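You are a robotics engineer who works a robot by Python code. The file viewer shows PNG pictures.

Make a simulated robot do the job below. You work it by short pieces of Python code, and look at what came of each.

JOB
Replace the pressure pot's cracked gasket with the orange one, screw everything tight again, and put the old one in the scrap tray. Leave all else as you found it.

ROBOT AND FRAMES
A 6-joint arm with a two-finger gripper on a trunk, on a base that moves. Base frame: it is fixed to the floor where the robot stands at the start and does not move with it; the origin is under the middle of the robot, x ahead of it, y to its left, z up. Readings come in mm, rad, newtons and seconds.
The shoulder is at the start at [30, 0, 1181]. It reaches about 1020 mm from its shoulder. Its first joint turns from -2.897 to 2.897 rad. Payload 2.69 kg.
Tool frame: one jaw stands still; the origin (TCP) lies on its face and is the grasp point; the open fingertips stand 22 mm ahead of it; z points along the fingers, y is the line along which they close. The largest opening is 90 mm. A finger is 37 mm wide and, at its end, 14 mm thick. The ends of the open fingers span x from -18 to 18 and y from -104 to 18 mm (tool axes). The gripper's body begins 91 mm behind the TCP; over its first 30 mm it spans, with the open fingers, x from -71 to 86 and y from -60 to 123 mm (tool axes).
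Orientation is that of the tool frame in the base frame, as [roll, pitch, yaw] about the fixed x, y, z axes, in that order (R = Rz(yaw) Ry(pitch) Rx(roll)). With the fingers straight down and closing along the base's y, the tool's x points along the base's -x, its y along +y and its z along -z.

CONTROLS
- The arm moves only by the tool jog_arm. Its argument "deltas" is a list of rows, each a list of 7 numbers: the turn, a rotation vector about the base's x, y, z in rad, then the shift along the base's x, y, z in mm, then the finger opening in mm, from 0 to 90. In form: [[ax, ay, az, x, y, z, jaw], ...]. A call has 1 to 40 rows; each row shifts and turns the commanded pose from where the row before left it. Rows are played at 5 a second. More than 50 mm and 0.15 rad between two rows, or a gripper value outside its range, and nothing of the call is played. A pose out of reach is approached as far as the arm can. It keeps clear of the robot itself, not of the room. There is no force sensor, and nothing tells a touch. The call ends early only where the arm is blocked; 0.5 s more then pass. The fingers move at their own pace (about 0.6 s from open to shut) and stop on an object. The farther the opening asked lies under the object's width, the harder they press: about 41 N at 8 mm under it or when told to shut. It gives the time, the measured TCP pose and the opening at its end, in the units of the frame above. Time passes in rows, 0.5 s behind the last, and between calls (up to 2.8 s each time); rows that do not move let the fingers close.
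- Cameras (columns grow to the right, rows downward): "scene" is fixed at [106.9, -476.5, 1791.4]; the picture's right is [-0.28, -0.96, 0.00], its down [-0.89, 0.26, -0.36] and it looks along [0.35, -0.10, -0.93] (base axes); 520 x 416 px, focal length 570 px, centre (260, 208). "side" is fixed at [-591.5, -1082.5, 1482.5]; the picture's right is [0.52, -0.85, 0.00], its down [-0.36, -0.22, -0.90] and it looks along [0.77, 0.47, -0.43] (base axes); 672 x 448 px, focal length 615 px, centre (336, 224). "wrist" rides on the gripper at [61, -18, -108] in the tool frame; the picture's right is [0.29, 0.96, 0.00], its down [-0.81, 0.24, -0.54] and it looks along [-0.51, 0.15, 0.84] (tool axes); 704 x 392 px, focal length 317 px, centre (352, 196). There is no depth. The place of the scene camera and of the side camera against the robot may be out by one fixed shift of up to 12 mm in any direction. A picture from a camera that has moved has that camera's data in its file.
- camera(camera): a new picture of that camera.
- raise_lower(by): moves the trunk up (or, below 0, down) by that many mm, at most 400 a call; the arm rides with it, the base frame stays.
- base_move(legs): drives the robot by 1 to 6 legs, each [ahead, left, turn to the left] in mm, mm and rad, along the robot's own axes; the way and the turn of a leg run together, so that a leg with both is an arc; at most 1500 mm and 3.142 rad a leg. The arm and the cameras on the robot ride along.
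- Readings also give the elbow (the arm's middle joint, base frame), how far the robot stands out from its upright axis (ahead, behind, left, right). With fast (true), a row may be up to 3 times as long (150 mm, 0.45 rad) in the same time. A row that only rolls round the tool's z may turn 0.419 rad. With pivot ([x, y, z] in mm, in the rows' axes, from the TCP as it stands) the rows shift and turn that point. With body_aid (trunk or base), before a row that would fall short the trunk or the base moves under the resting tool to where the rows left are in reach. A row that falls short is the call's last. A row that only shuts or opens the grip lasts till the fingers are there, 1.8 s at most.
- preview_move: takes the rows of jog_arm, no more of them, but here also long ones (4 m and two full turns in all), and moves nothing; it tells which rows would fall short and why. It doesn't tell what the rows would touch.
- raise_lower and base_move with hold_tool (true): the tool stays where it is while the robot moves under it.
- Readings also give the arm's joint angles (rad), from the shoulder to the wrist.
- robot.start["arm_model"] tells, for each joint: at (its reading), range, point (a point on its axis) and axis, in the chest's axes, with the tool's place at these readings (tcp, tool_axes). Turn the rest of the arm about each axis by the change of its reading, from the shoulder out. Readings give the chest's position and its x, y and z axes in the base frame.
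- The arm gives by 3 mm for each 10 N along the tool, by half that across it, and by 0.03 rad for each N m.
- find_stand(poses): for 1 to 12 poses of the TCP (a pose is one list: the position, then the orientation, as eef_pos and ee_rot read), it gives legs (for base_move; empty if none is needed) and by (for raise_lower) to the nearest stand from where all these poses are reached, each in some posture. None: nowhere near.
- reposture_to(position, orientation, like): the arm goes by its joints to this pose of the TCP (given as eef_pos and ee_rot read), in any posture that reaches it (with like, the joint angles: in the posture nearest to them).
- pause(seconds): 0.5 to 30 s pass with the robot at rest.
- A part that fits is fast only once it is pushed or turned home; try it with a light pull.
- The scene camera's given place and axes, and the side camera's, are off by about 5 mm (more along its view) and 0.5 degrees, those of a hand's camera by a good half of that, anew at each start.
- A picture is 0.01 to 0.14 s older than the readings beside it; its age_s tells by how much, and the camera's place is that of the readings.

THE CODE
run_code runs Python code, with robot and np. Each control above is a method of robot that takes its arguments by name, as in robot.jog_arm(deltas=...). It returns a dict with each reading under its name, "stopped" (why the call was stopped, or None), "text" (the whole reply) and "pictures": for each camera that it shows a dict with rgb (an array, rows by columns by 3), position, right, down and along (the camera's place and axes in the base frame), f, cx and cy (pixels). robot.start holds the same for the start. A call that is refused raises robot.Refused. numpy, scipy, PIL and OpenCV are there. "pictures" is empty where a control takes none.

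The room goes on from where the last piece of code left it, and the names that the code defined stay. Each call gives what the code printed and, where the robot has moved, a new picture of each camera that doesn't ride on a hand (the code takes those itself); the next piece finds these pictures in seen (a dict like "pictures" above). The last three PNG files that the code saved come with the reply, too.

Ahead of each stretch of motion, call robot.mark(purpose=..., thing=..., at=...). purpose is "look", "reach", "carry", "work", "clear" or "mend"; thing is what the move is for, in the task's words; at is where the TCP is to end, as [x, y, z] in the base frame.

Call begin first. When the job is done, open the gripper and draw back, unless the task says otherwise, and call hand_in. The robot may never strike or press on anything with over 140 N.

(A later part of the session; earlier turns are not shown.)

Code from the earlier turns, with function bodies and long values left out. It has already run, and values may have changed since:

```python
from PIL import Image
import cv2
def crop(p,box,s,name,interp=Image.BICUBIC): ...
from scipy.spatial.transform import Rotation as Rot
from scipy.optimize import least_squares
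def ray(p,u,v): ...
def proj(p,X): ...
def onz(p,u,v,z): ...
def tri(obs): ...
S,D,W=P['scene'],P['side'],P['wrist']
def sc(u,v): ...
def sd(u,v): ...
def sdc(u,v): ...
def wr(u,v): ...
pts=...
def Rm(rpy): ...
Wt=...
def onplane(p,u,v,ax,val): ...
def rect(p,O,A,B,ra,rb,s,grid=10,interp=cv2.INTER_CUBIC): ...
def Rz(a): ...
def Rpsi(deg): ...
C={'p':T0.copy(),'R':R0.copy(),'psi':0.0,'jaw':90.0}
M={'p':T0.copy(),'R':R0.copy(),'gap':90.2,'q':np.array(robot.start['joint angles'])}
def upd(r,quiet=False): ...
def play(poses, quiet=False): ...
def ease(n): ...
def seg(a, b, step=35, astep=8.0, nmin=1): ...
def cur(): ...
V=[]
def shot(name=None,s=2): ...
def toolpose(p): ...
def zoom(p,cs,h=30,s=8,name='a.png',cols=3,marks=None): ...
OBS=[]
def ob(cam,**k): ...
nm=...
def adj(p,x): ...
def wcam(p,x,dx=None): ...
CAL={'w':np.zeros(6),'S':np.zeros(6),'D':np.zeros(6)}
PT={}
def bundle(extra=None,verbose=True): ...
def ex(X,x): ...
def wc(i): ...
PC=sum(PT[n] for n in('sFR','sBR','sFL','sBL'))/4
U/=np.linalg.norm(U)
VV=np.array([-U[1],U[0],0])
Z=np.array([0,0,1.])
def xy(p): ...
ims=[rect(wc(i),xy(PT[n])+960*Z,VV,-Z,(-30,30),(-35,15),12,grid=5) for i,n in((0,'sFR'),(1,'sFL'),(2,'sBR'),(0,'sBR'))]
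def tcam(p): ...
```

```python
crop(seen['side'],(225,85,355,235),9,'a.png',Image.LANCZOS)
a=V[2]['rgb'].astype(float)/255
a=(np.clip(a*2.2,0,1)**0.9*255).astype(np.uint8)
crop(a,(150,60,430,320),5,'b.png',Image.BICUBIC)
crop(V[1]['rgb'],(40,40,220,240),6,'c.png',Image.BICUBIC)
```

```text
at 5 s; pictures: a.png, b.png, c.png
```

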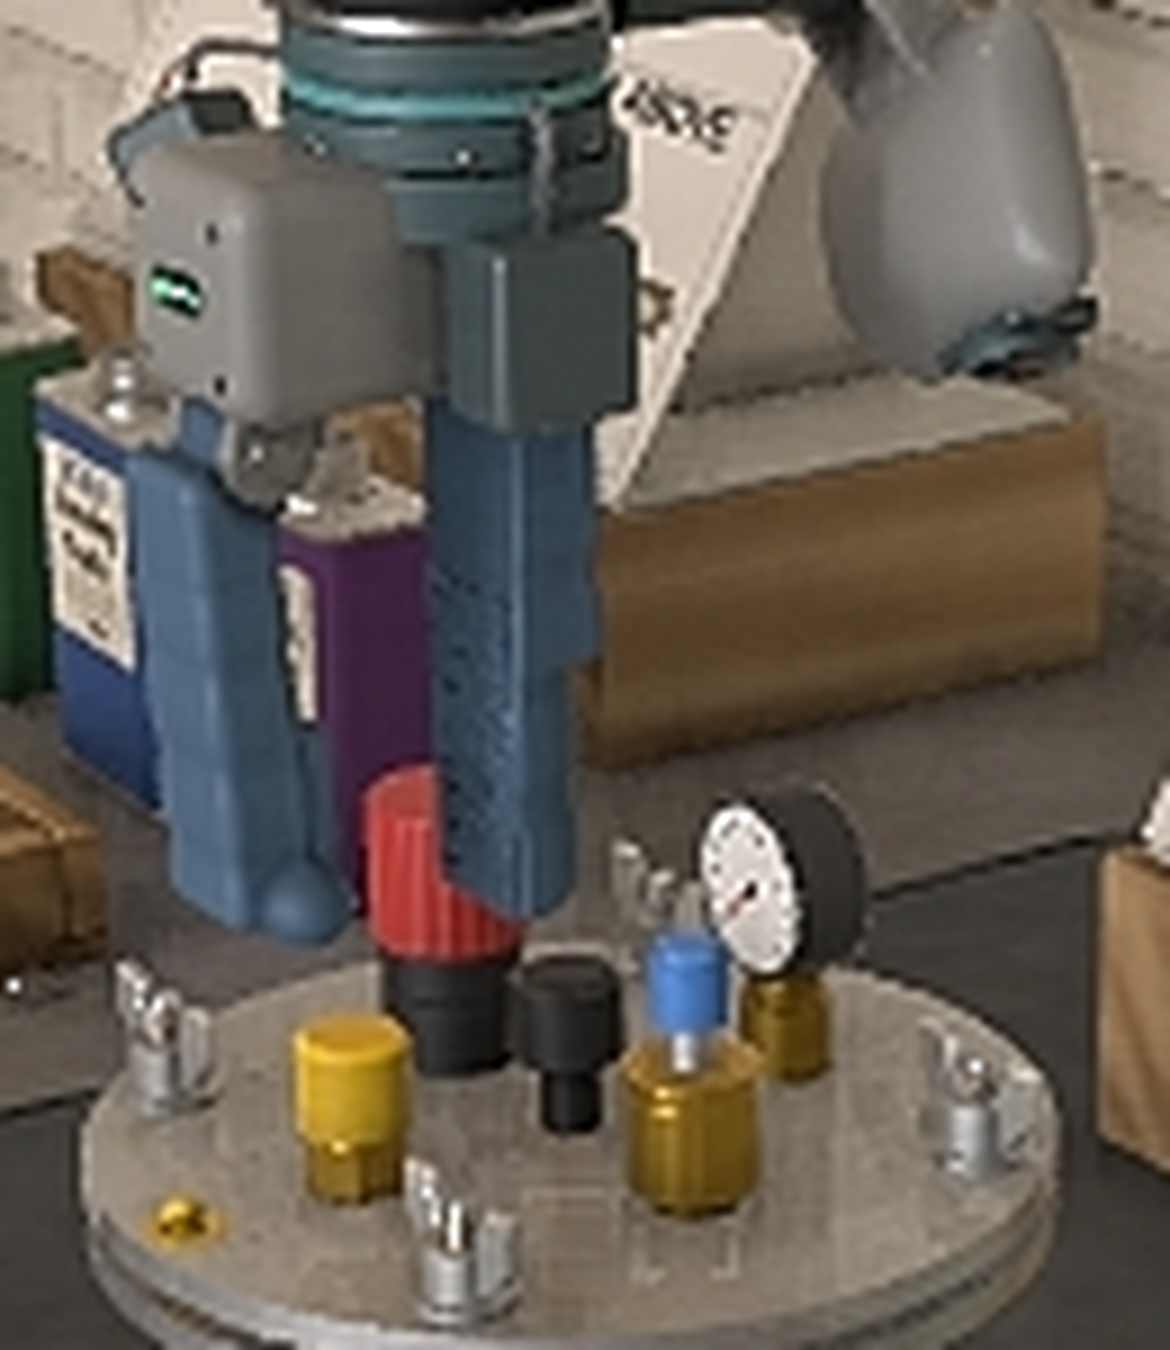

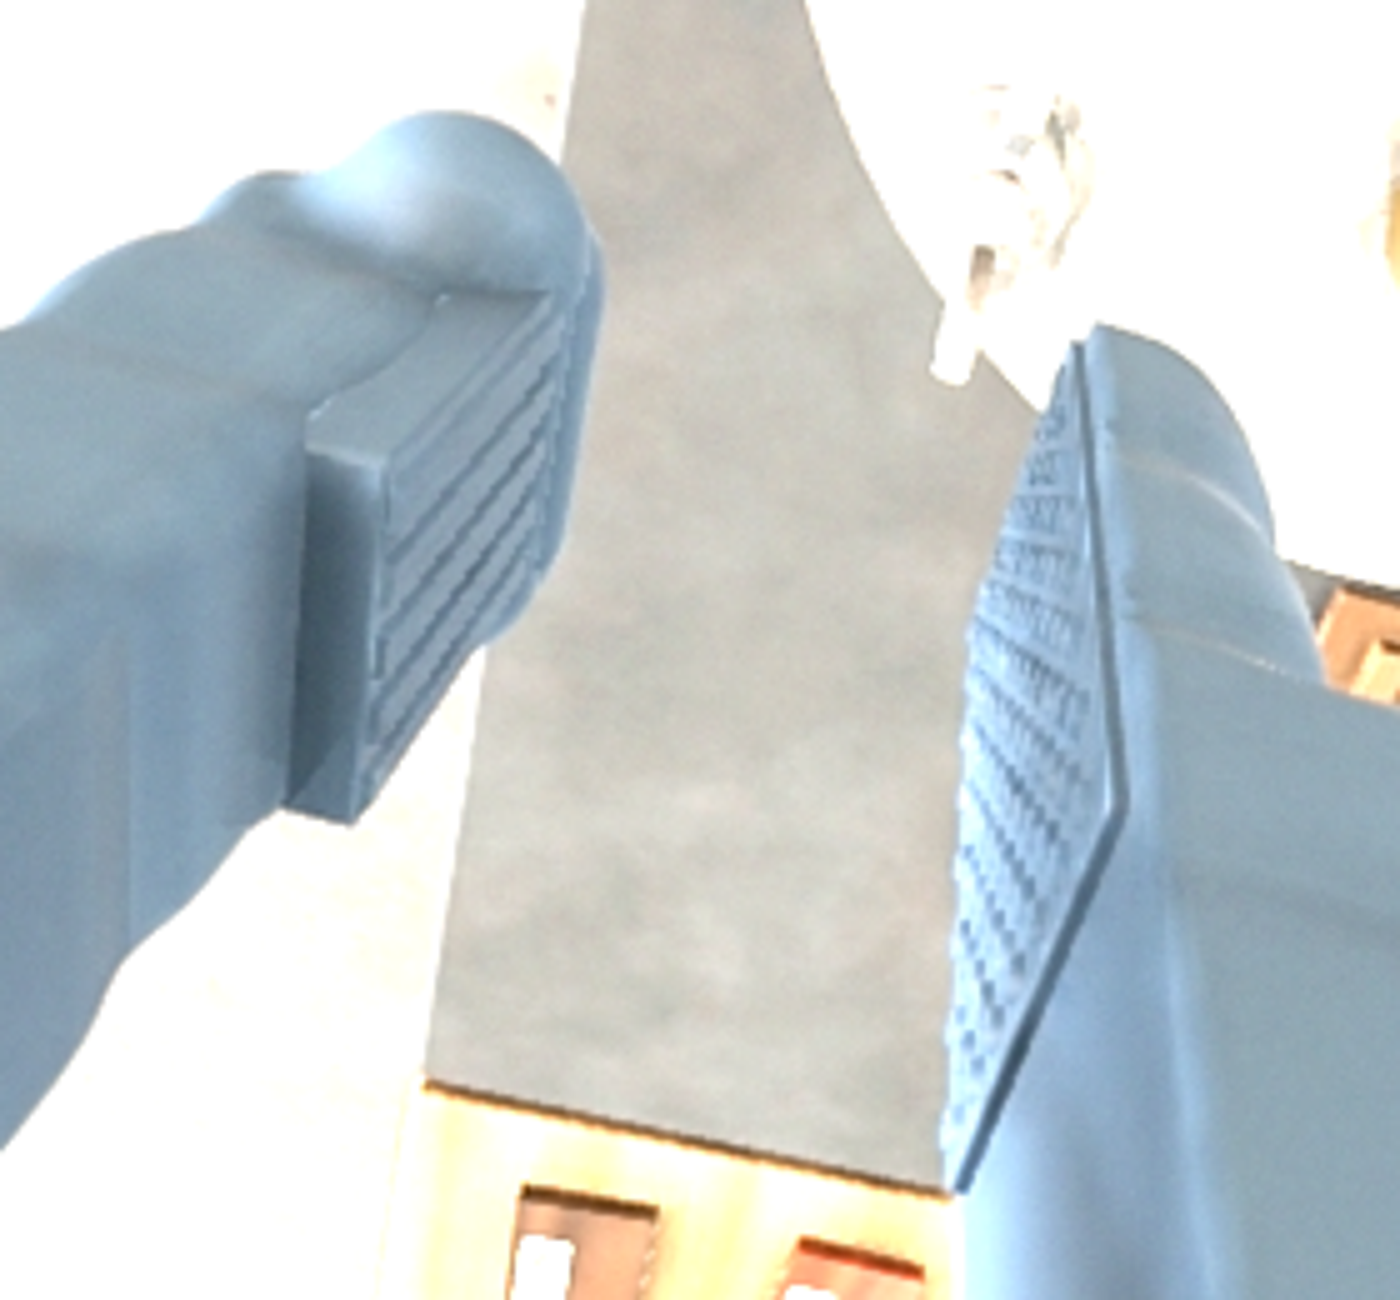

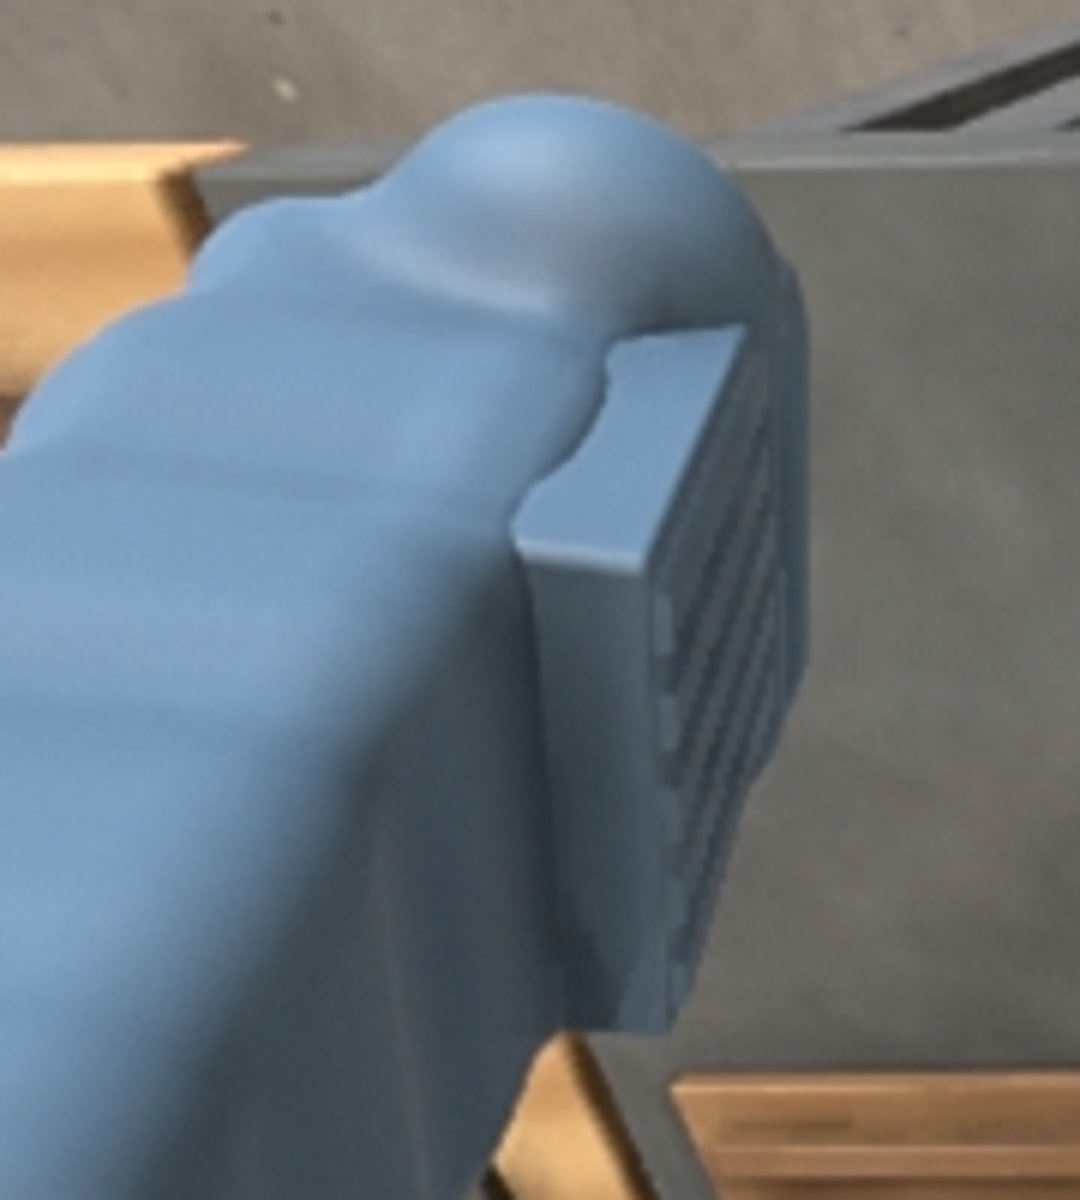

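```python
wt=adj(Wt,CAL['w'])
def cone(ptsuv):
    d=np.array([ray(wt,u,v)[1] for u,v in ptsuv])
    n=np.linalg.lstsq(d,np.ones(len(d)),rcond=None)[0];c=1/np.linalg.norm(n)
    return n*c,np.sqrt(1-c*c)
s2=[(150+x/5,60+y/5) for x,y in[(335,166),(370,133),(410,114),(450,110),(500,121),(545,152),(575,195),(588,240)]]
s1=[(40+x/6,40+y/6) for x,y in[(392,172),(440,125),(500,98),(550,93),(620,107),(690,147),(750,213),(778,270)]]
s0=[(x/3,y/3) for x,y in[(32,168),(70,137),(130,122),(190,134),(240,165),(275,212)]]
for s_,g in((s2,33.6),(s1,69.9),(s0,90.2)):
    d,sn=cone(s_);o=wt['position']
    L=(-g-o[1])/(d[1]+sn)
    print(g,d,round(sn,4),'if inner side at -gap: centre',o+L*d,'r',L*sn)
    for r in(7,8,9,10,11): print('   r',r,o+d*r/sn)
# pad upper corners (same y,z ; x = +-a)
def pair(a,b):
    o,d1=ray(wt,*a);o,d2=ray(wt,*b)
    f=lambda t:np.r_[(o+t[0]*d1-o-t[1]*d2)[1:],(o+t[0]*d1+o+t[1]*d2)[0]]
    t=least_squares(f,[100,100]).x;return o+t[0]*d1,o+t[1]*d2
print('moving pad top g33',pair((150+383/5,60+462/5),(150+355/5,60+825/5)))
print('moving pad top g70',pair((40+645/6,40+570/6),(40+668/6,40+1030/6)))
print('fixed pad top',pair((150+1110/5,60+805/5),(150+950/5,60+1190/5)))
print('fixed pad tip',onplane(wt,150+1073/5,60+343/5,1,0),onplane(wt,150+1073/5,60+343/5,2,22),onplane(wt,150+1097/5,60+324/5,2,22))
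Dc=adj(D,CAL['D']);T,R=V[2]['TP']
Dt=dict(Dc);Dt['position']=R.T@(Dc['position']-T)
for k in('right','down','along'):Dt[k]=R.T@Dc[k]
Dt['rgb']=seen['side']['rgb']
print(Dt['position'])
Image.fromarray(rect(Dt,[-17,0,0],[0,1,0],[0,0,1],(-100,50),(-120,40),7)).save('a.png')
```

```text
33.6 [-0.36 -0.23  0.91] 0.0734 if inner side at -gap: centre [ 21.89 -41.14 -15.73] r 7.537361774731719
   r 7 [ 24.51 -39.47 -22.37]
   r 8 [ 19.64 -42.58 -10.02]
   r 9 [ 14.77 -45.69   2.33]
   r 10 [  9.91 -48.8   14.68]
   r 11 [  5.04 -51.91  27.02]
69.9 [-0.34 -0.46  0.82] 0.0697 if inner side at -gap: centre [ 13.34 -79.18   0.25] r 9.282767814387114
   r 7 [ 24.46 -64.06 -26.57]
   r 8 [ 19.59 -70.69 -14.82]
   r 9 [ 14.72 -77.31  -3.08]
   r 10 [  9.84 -83.93   8.67]
   r 11 [  4.97 -90.56  20.42]
90.2 [-0.33 -0.59  0.74] 0.0682 if inner side at -gap: centre [ 12.32 -99.67  -6.67] r 9.47364113389822
   r 7 [ 24.4  -78.27 -33.33]
   r 8 [ 19.52 -86.92 -22.55]
   r 9 [ 14.63 -95.57 -11.77]
   r 10 [   9.75 -104.23   -0.99]
   r 11 [   4.87 -112.88    9.79]
moving pad top g33 (array([ 13.22, -40.66, -27.96]), array([-13.21, -40.22, -27.84]))
moving pad top g70 (array([ 12.97, -60.82, -29.27]), array([-12.97, -60.74, -29.23]))
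fixed pad top (array([ 14.79,   0.49, -45.67]), array([-14.79,   0.54, -45.68]))
fixed pad tip [16.28  0.   14.71] [13.78  1.04 22.  ] [15.99  2.48 22.  ]
[-919.31 -530.72 -400.58]
at 5 s; pictures: a.png
```

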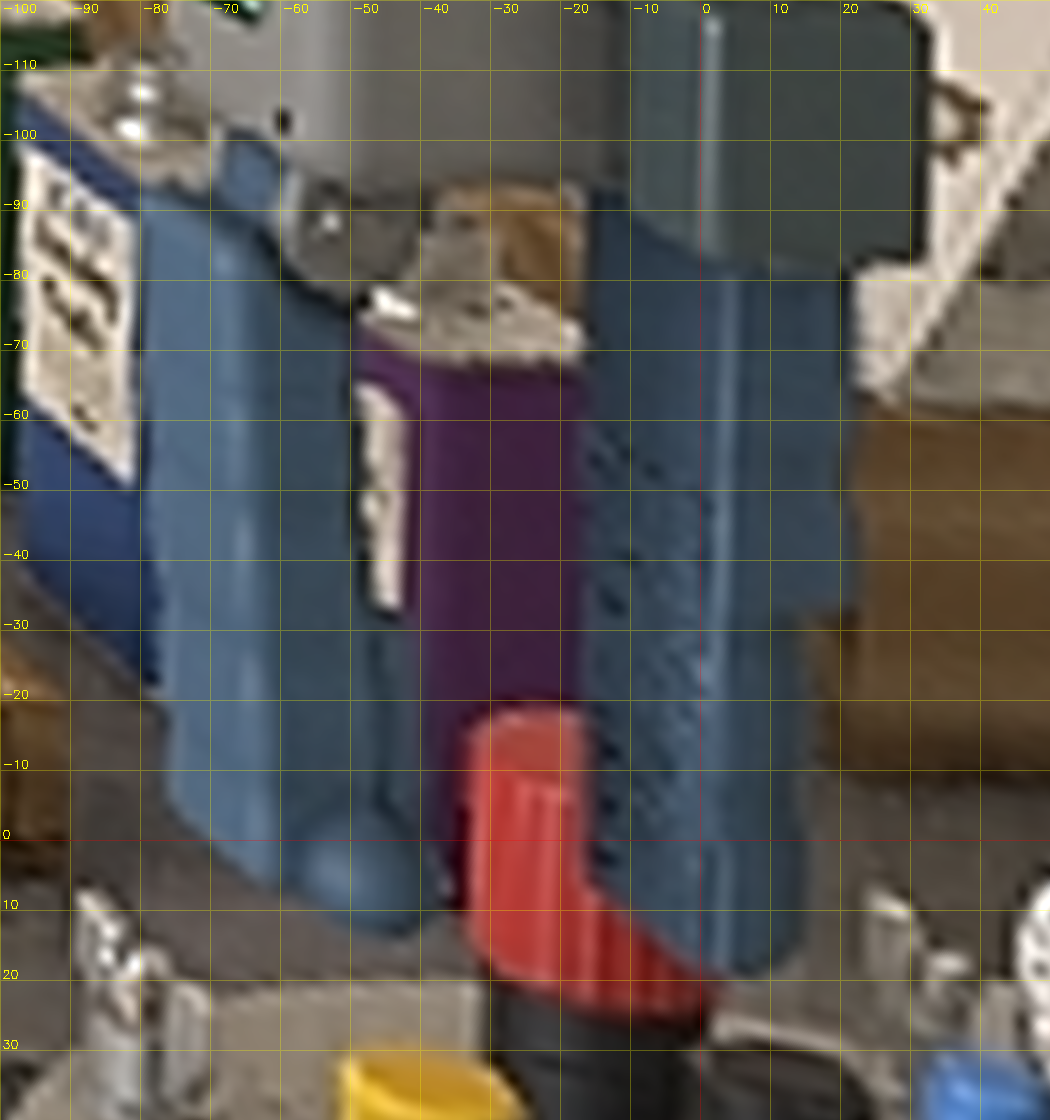

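```python
TA=np.degrees(np.arctan2(U[1],U[0]))
def psi_of(al): return al+TA+90   # al: direction of moving finger in table frame
def tcp_at(axis,psi,off,z):
    p=np.array([axis[0],axis[1],z],float)+Rpsi(psi)[:,1]*off;return p
print(psi_of(-90))
robot.mark(purpose='reach',thing='front right wing nut',at=[257,-410,988])
ps=psi_of(-90)
path=seg(cur(),(tcp_at(PT['sFR'],ps,25,1030),ps,52),astep=8.3)
play(path);p=shot('a.png')
print(toolpose(p)[0]-C['p'])
Image.fromarray(np.hstack([rect(wc(i),xy(PT['sFR'])+988.3*Z,-VV,-U,(-30,30),(-30,30),12,grid=5) for i in(2,3)])).save('b.png')
zoom(p,[proj(wc(3),PT[n]) for n in('sFR','sBR','blue','knob','hub','yel')],h=40,s=7,name='c.png',marks=[proj(wc(3),PT[n]) for n in PT])
print({n:proj(wc(3),PT[n]) for n in PT})
```

```text
-23.04339461045106
t9.3 pos [ 257.3 -406.1 1032.1] psi -23.0 err [-1.07  0.16  2.1 ] rot err(deg) [-0.14  0.06 -0.08] gap 51.6 q1 1.06 q7 -0.65 
[-1.81  1.93  1.04]
{'BLb': array([414.85, 329.41]), 'BRa': array([285.58, 304.05]), 'BRb': array([240.01, 295.61]), 'FLa': array([557.85, 202.74]), 'FLb': array([507.57, 187.33]), 'FRa': array([333.17, 136.95]), 'FRb': array([268.11, 118.63]), 'blue': array([292.56, 279.55]), 'clamp': array([282.68, 116.33]), 'h1': array([196.01, 204.6 ]), 'h2': array([198.61, 148.39]), 'h3': array([-52.66,  83.19]), 'hub': array([360.16, 327.45]), 'knob': array([384.37, 267.03]), 'peg': array([134.93, 185.25]), 'pin': array([441.44,  96.14]), 'red': array([475.03, 321.29]), 'sBL': array([433.71, 331.49]), 'sBR': array([263.45, 298.31]), 'sFL': array([532.13, 192.78]), 'sFR': array([301.69, 127.86]), 't1': array([152.03, 338.49]), 't2': array([148.3 , 242.95]), 't3': array([-45.48, 204.21]), 't4': array([  1.63, 314.69]), 'tc': array([ 37.39, 356.86]), 'tube': array([-50.23, 162.54]), 'yel':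 array([418.11, 191.6 ])}
at 9 s; pictures: scene, side, a.png, b.png, c.png
```

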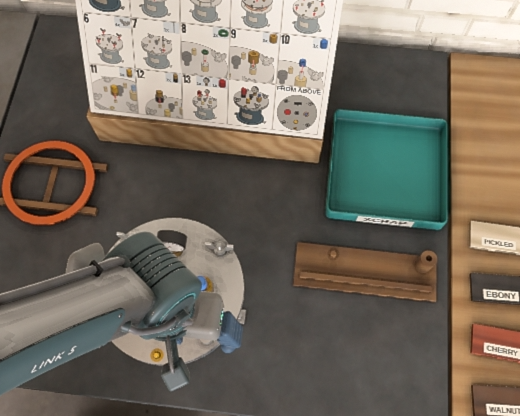

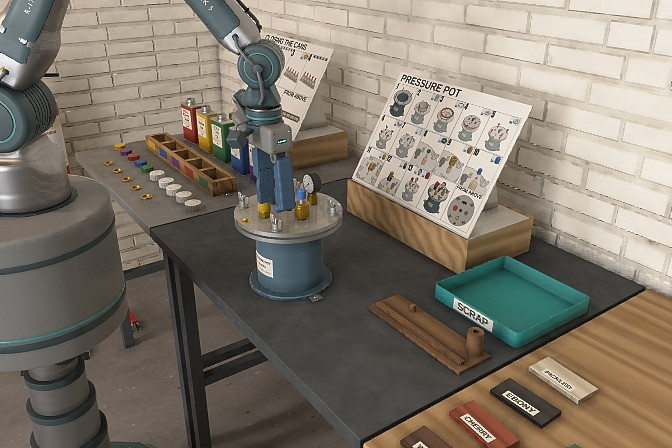

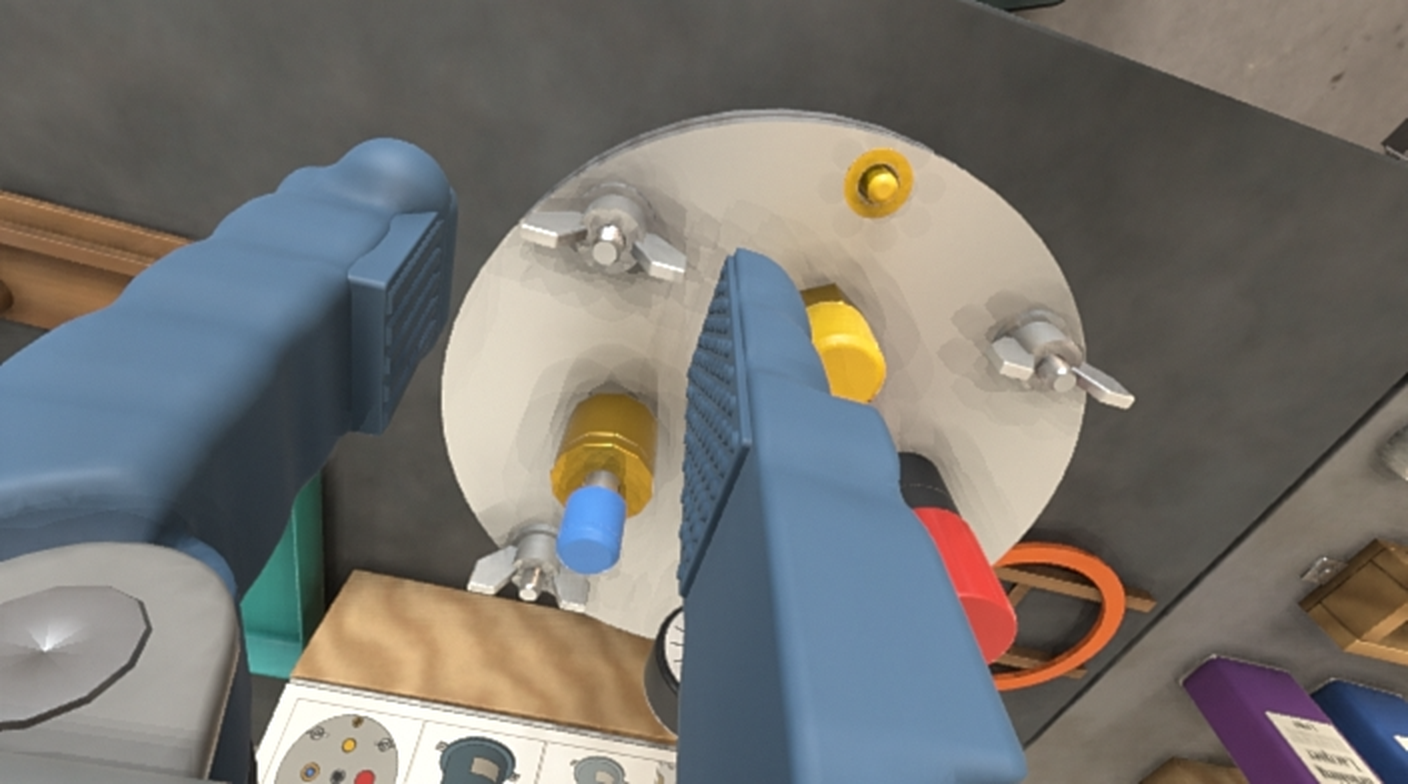

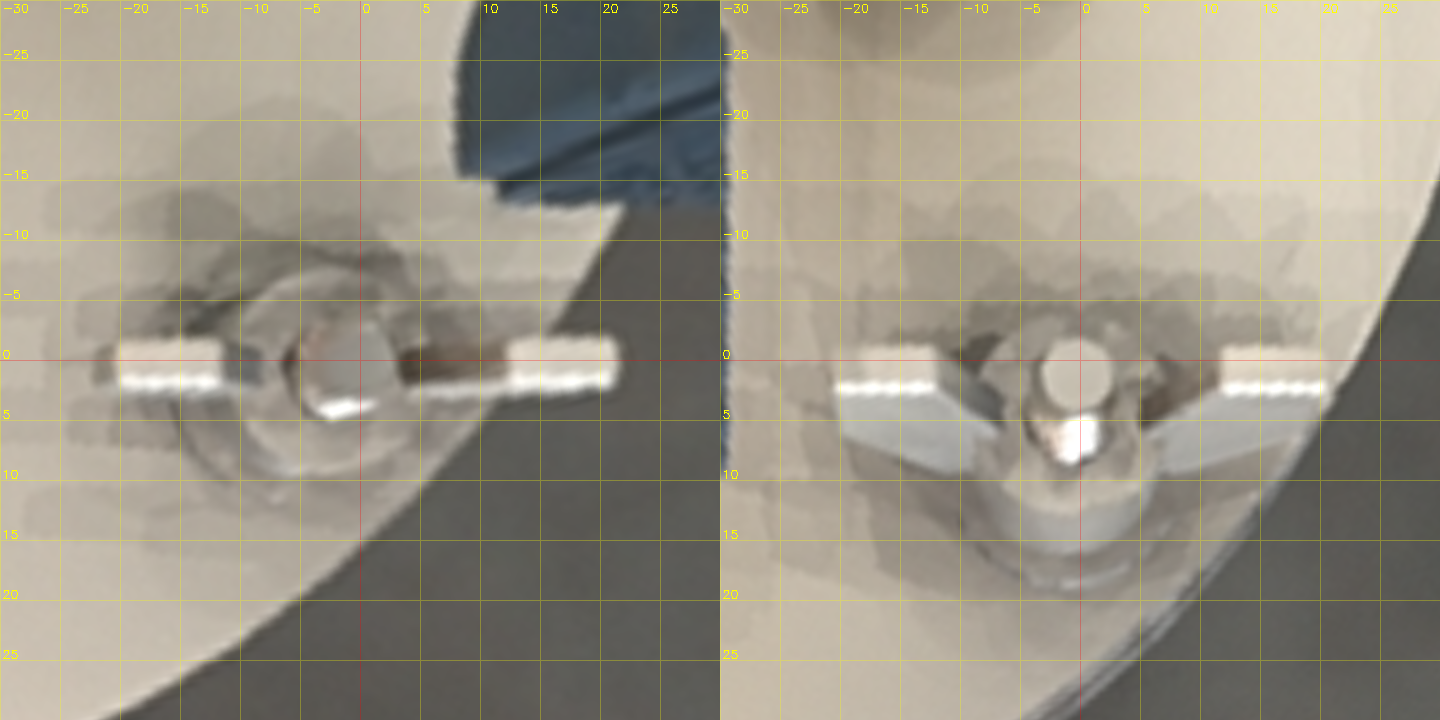

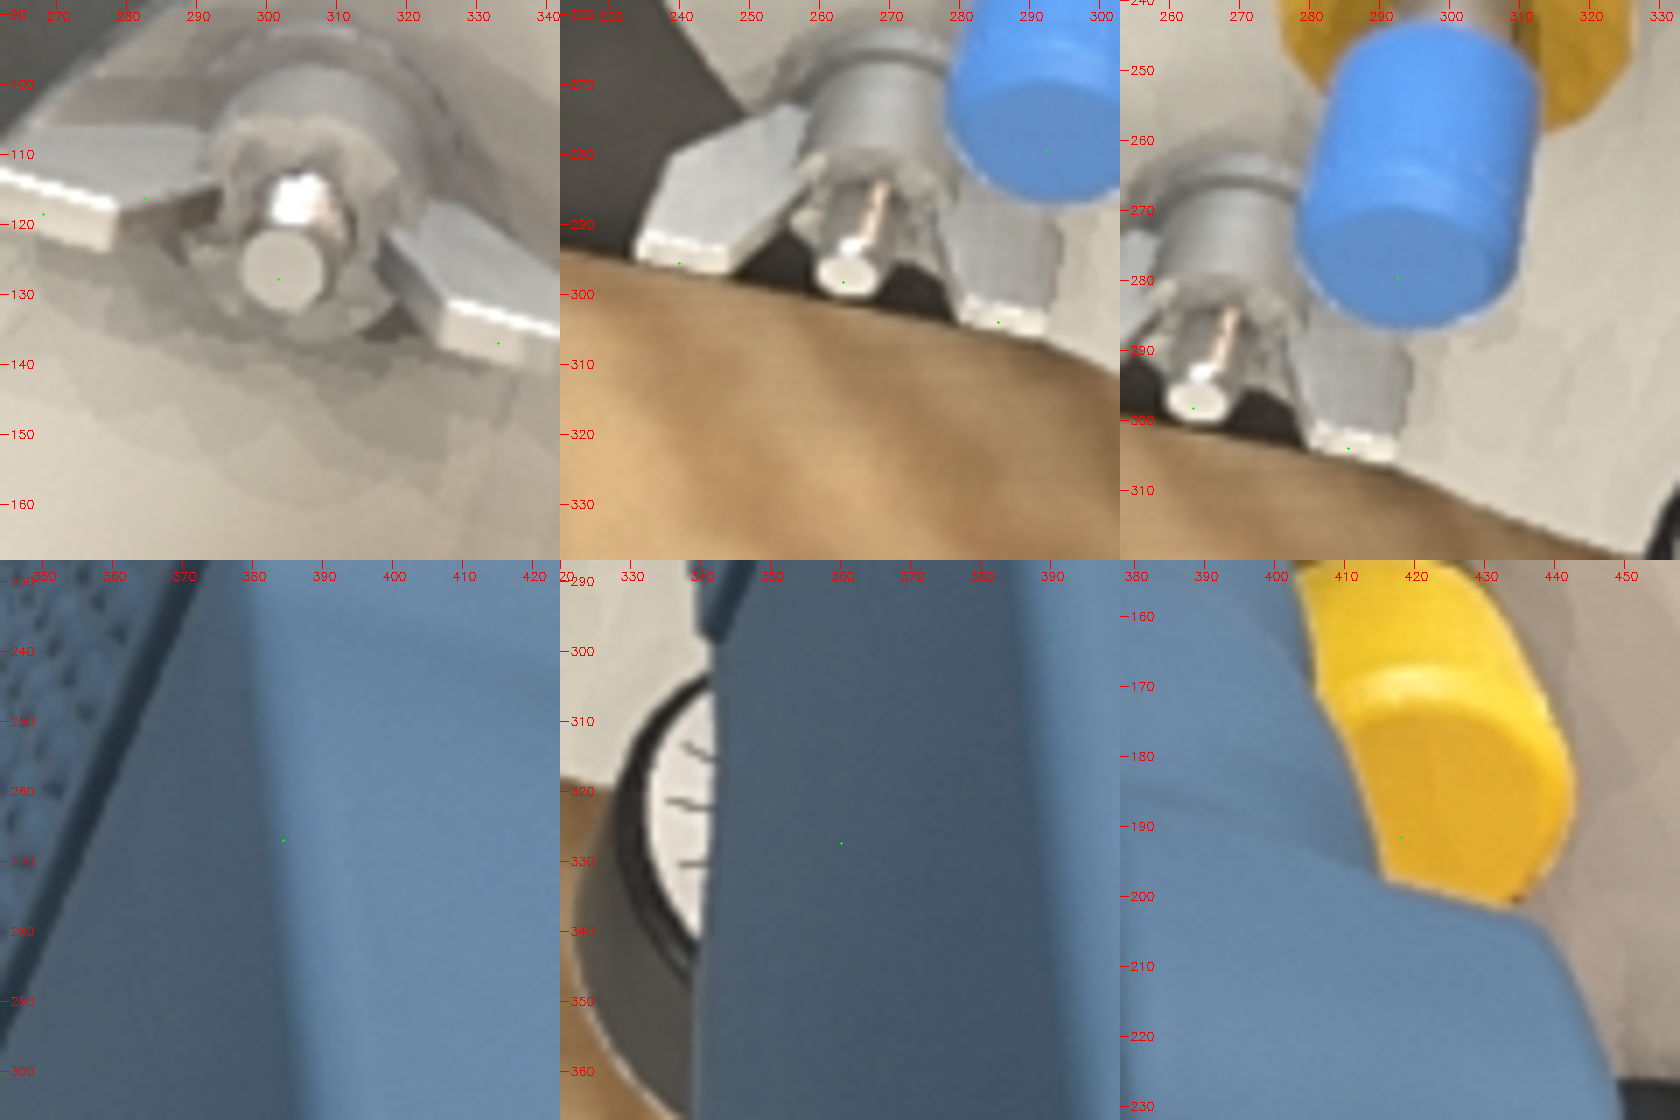

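```python
for k in range(3):
    p=robot.camera(camera='wrist')['pictures']['wrist'];print(toolpose(p)[0]-C['p'],np.degrees(Rot.from_matrix(toolpose(p)[1]@C['R'].T).as_rotvec()))
p['T']=M['p'];p['R']=M['R'];p['gap']=M['gap'];V.append(p)
def mosaic(i,names,h=16,s=12,cols=4,name='a.png'):
    cs=[proj(wc(i),PT[n]) for n in names]
    print({n:c for n,c in zip(names,cs)})
    zoom(V[i],cs,h=h,s=s,cols=cols,name=name,marks=cs)
mosaic(4,['sFR','FRa','FRb','sBR','BRa','BRb','sFL','FLa','FLb','pin','blue'])
```

```text
[-1.81  1.93  1.04] [ 0.09 -0.   -0.09]
[-1.81  1.93  1.04] [ 0.09 -0.   -0.09]
[-1.81  1.93  1.04] [ 0.09 -0.   -0.09]
{'sFR': array([301.69, 127.86]), 'FRa': array([333.17, 136.95]), 'FRb': array([268.11, 118.63]), 'sBR': array([263.45, 298.31]), 'BRa': array([285.58, 304.05]), 'BRb': array([240.01, 295.61]), 'sFL': array([532.13, 192.78]), 'FLa': array([557.85, 202.74]), 'FLb': array([507.57, 187.33]), 'pin': array([441.44,  96.14]), 'blue': array([292.56, 279.55])}
at 9 s; pictures: a.png
```

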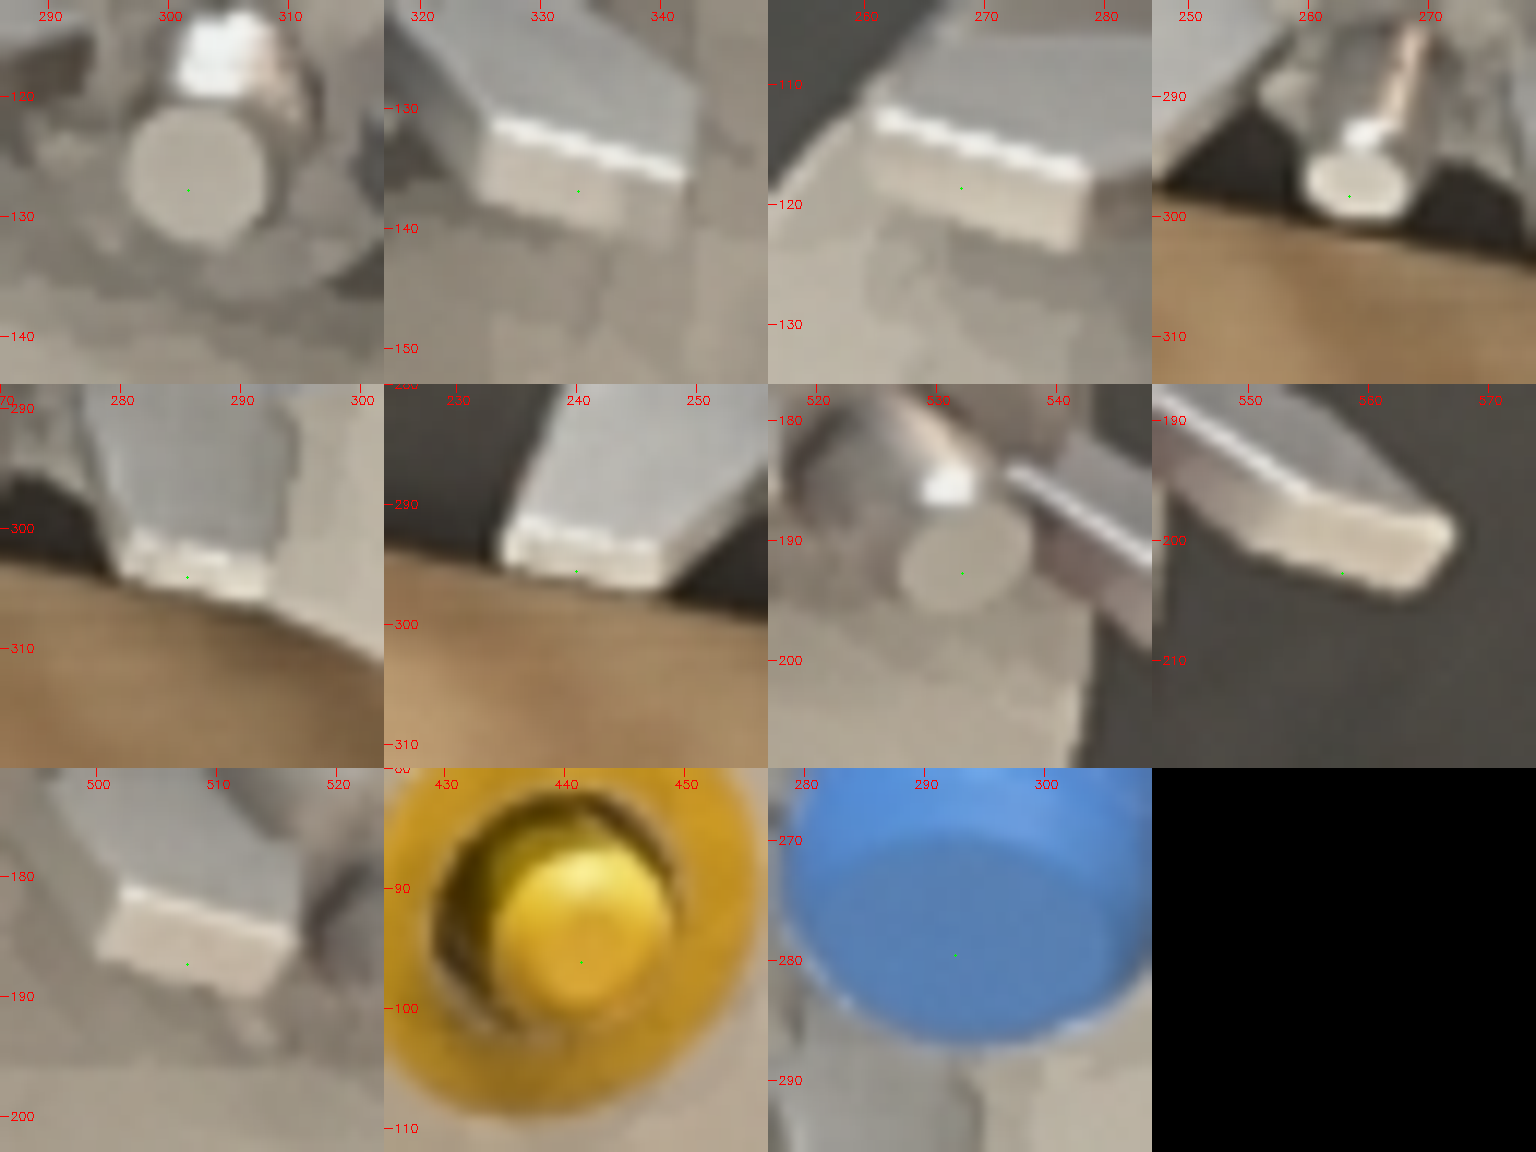

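```python
ob(3,sFR=(302.4,126.4),FRa=(333.5,135.8),FRb=(269.3,117.6),sBR=(264,297.4),BRa=(286.1,303.2),BRb=(240.6,294.3),sFL=(532.4,191.3),FLa=(558.3,200.5),FLb=(508.3,185.3),pin=(441.4,95.7),blue=(293.4,277.8))
s=bundle(ex)
def settled():
    p=robot.camera(camera='wrist')['pictures']['wrist'];T,R=toolpose(p);return T,R
def intool(X,p):
    T,R=toolpose(p);return R.T@(np.asarray(X)-T)
print('stud in tool',intool(PT['sFR'],V[4]))
```

```text
w [-1.5   0.51 -0.31] [ 0.06  0.07 -0.24] sd [0.55 0.51 1.93] [0.11 0.1  0.15]
S [ 1.51  2.65 -0.71] [ 0.44 -0.09 -0.13] sd [3.77 3.91 3.72] [0.25 0.25 0.2 ]
D [ 0.29  3.07 -4.78] [-0.11  0.13 -0.  ] sd [5.13 5.49 5.57] [0.2  0.25 0.22]
BLb [ 413.28 -374.03  989.98] [6.57 1.31 4.6 ]
BRa [ 377.03 -466.15  987.93] [1.01 0.72 2.32]
BRb [ 364.53 -496.1   987.94] [0.93 0.76 2.28]
FLa [ 308.94 -290.32  985.72] [1.33 1.21 2.56]
FLb [ 293.73 -321.97  988.1 ] [1.26 1.   2.61]
FRa [ 254.27 -414.13  988.42] [0.46 0.43 2.23]
FRb [ 241.58 -444.3   988.19] [0.42 0.42 2.21]
blue [ 315.11 -441.97 1024.2 ] [0.63 0.51 2.15]
clamp [ 296.01 -484.34  805.87] [1.81 0.87 3.58]
h1 [ 397.4  -620.57  803.68] [1.7  1.36 3.3 ]
h2 [ 323.26 -589.53  802.9 ] [1.76 1.21 3.48]
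h3 [ 225.35 -819.46  803.29] [1.62 2.16 3.41]
hub [ 379.82 -412.85 1008.99] [1.12 0.66 2.38]
knob [ 335.35 -393.69 1000.37] [0.7  0.56 2.22]
peg [ 355.   -673.13  817.25] [1.9  1.51 3.36]
pin [ 246.44 -355.35  966.32] [0.72 0.64 2.46]
red [ 356.74 -346.17 1026.26] [1.8  0.93 2.45]
sBL [ 422.2  -358.89  986.81] [1.06 0.8  2.2 ]
sBR [ 370.46 -481.01  986.82] [0.79 0.63 2.2 ]
sFL [ 300.06 -307.13  986.81] [0.7  0.77 2.2 ]
sFR [ 248.32 -429.26  986.81] [0.4  0.41 2.2 ]
t1 [ 625.98 -771.03  829.24] [4.02 2.41 4.56]
t2 [ 432.53 -686.42  829.08] [2.66 1.87 3.95]
t3 [ 349.05 -881.43  832.7 ] [2.59 2.46 3.85]
t4 [ 539.69 -964.19  833.5 ] [3.79 3.06 4.35]
tc [  703.62 -1051.78   796.23] [5.22 3.82 5.15]
tube [ 293.32 -820.94  849.08] [1.77 2.14 3.23]
yel [ 285.01 -373.24  998.36] [1.82 0.77 2.84]
rms 0.4059302507348731
stud in tool [ -2.24 -26.23  44.19]
at 9 s; pictures: none, as the robot has not moved
```

```python
PC=sum(PT[n] for n in('sFR','sBR','sFL','sBL'))/4
U=PT['sBR']-PT['sFR'];U[2]=0;U/=np.linalg.norm(U);VV=np.array([-U[1],U[0],0]);TA=np.degrees(np.arctan2(U[1],U[0]));print(TA)
BIAS=np.array([-1.8,1.9,1.0])
ps=psi_of(-90)
play(seg(cur(),(tcp_at(PT['sFR'],ps,24,989)-BIAS,ps,52),step=12));p=shot('a.png')
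print(toolpose(p)[0]-C['p'],intool(PT['sFR'],p))
mosaic(len(V)-1,['sFR','FRa','FRb'],h=30,s=8,cols=3,name='b.png')
crop(seen['side'],(225,135,355,255),9,'c.png',Image.LANCZOS)
crop(robot.camera(camera='side')['pictures']['side'],(225,135,355,255),9,'c.png',Image.LANCZOS)
```

```text
-22.963955766735417
t10.9 pos [ 258.9 -407.4  989. ] psi -23.0 err [-0.59  1.66  1.  ] rot err(deg) [-0.09  0.16 -0.16] gap 51.6 q1 1.06 q7 -0.65 
[-2.18  3.54  0.63] [ -0.99 -25.37   1.75]
{'sFR': array([290.18, 162.93]), 'FRa': array([330.84, 174.71]), 'FRb': array([246.36, 152.25])}
at 11 s; pictures: scene, side, a.png, b.png, c.png
```

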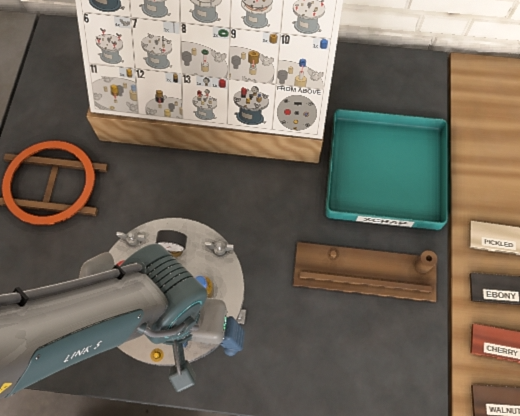

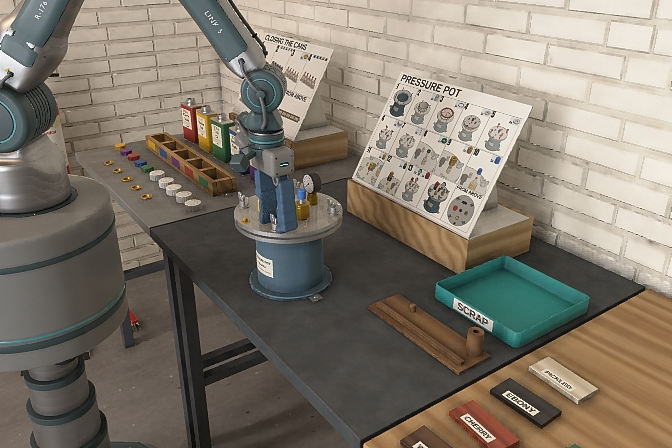

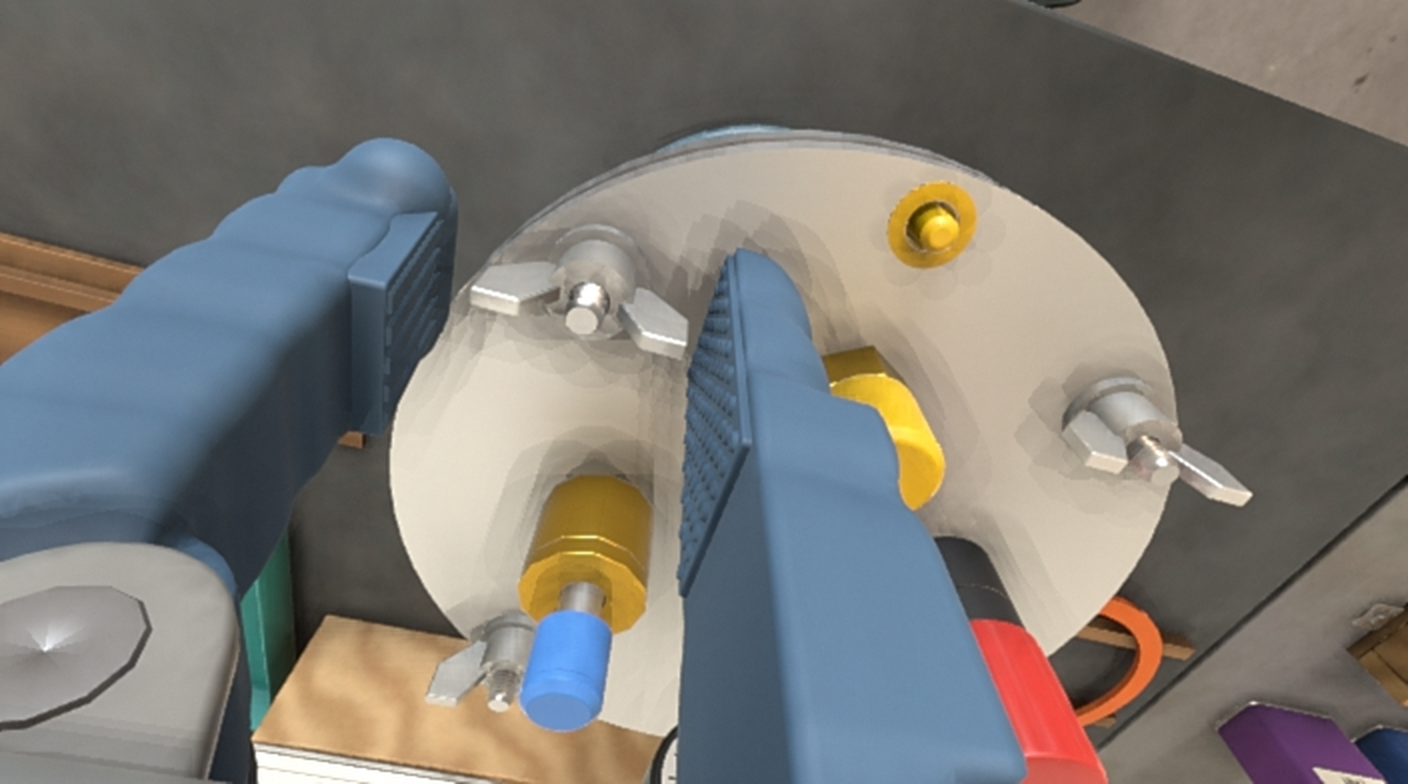

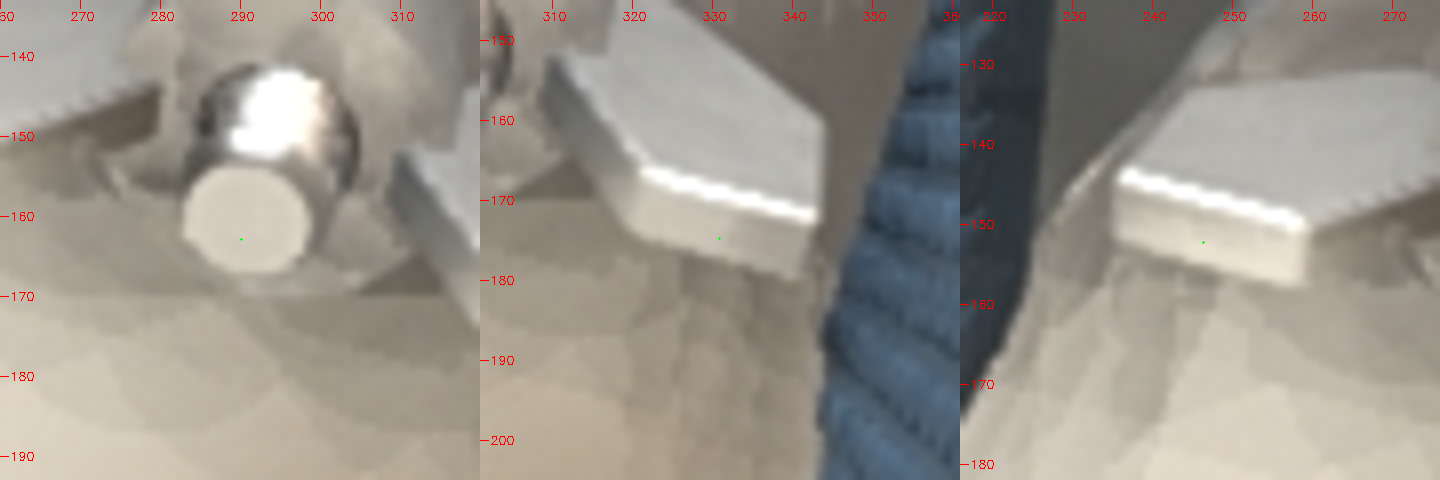

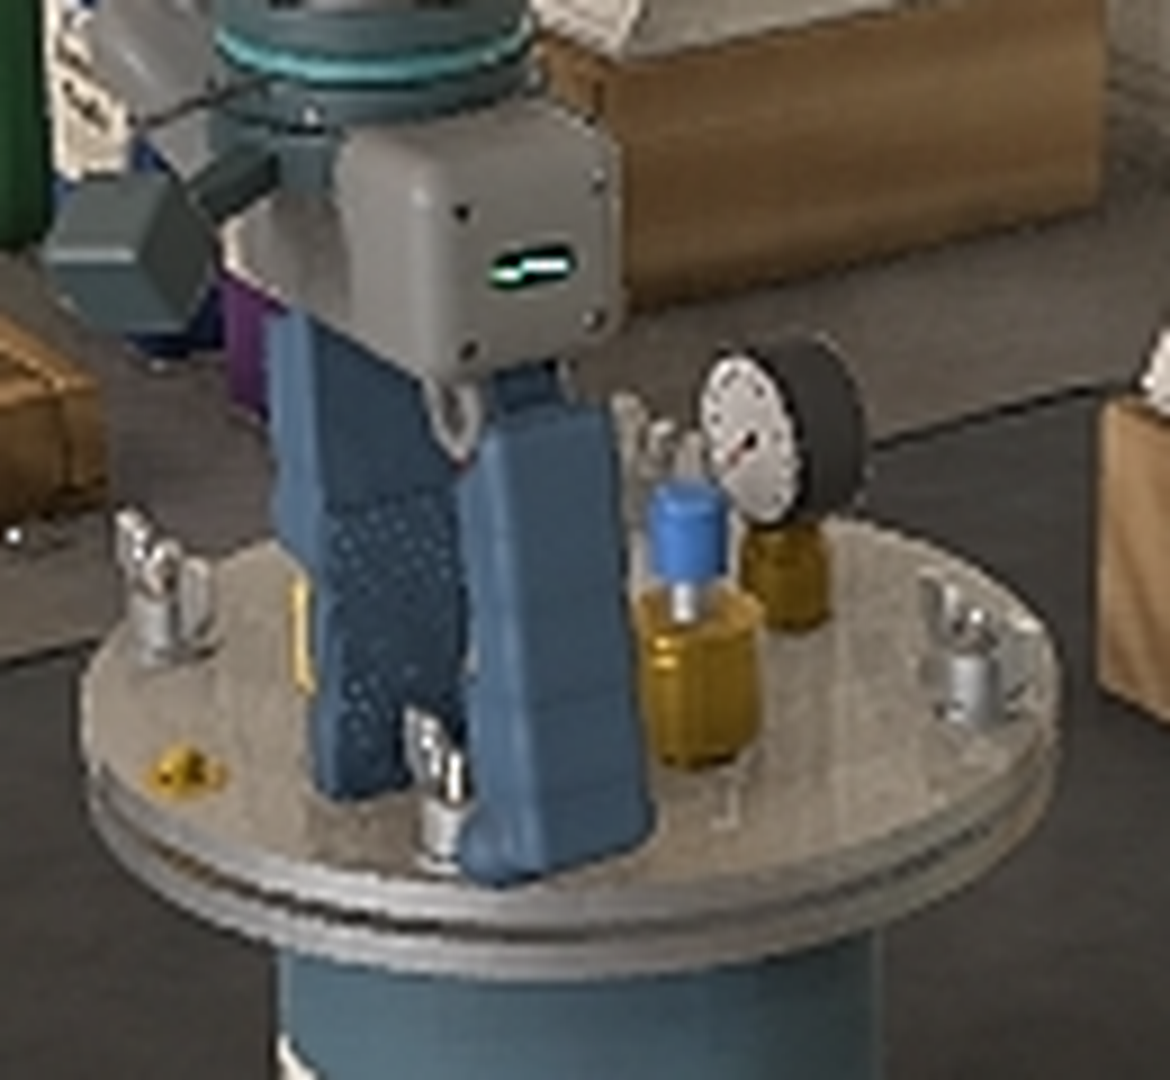

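```python
p=shot();print(toolpose(p)[0]-C['p'],intool(PT['sFR'],p),p['age_s'])
mosaic(len(V)-1,['sFR','FRa','FRb','sBR','BRb','sFL','FLa','FLb','pin','blue'],name='b.png')
print(np.abs(V[-1]['rgb'].astype(float)-V[-2]['rgb']).mean())
```

```text
[-2.18  3.54  0.63] [ -0.99 -25.37   1.75] 0.08
{'sFR': array([290.18, 162.93]), 'FRa': array([330.84, 174.71]), 'FRb': array([246.36, 152.25]), 'sBR': array([247.95, 353.95]), 'BRb': array([219.65, 351.51]), 'sFL': array([580.05, 239.77]), 'FLa': array([610.71, 249.94]), 'FLb': array([550.89, 233.38]), 'pin': array([467.95, 120.97]), 'blue': array([278.49, 356.84])}
9.140691432823129
at 11 s; pictures: b.png
```

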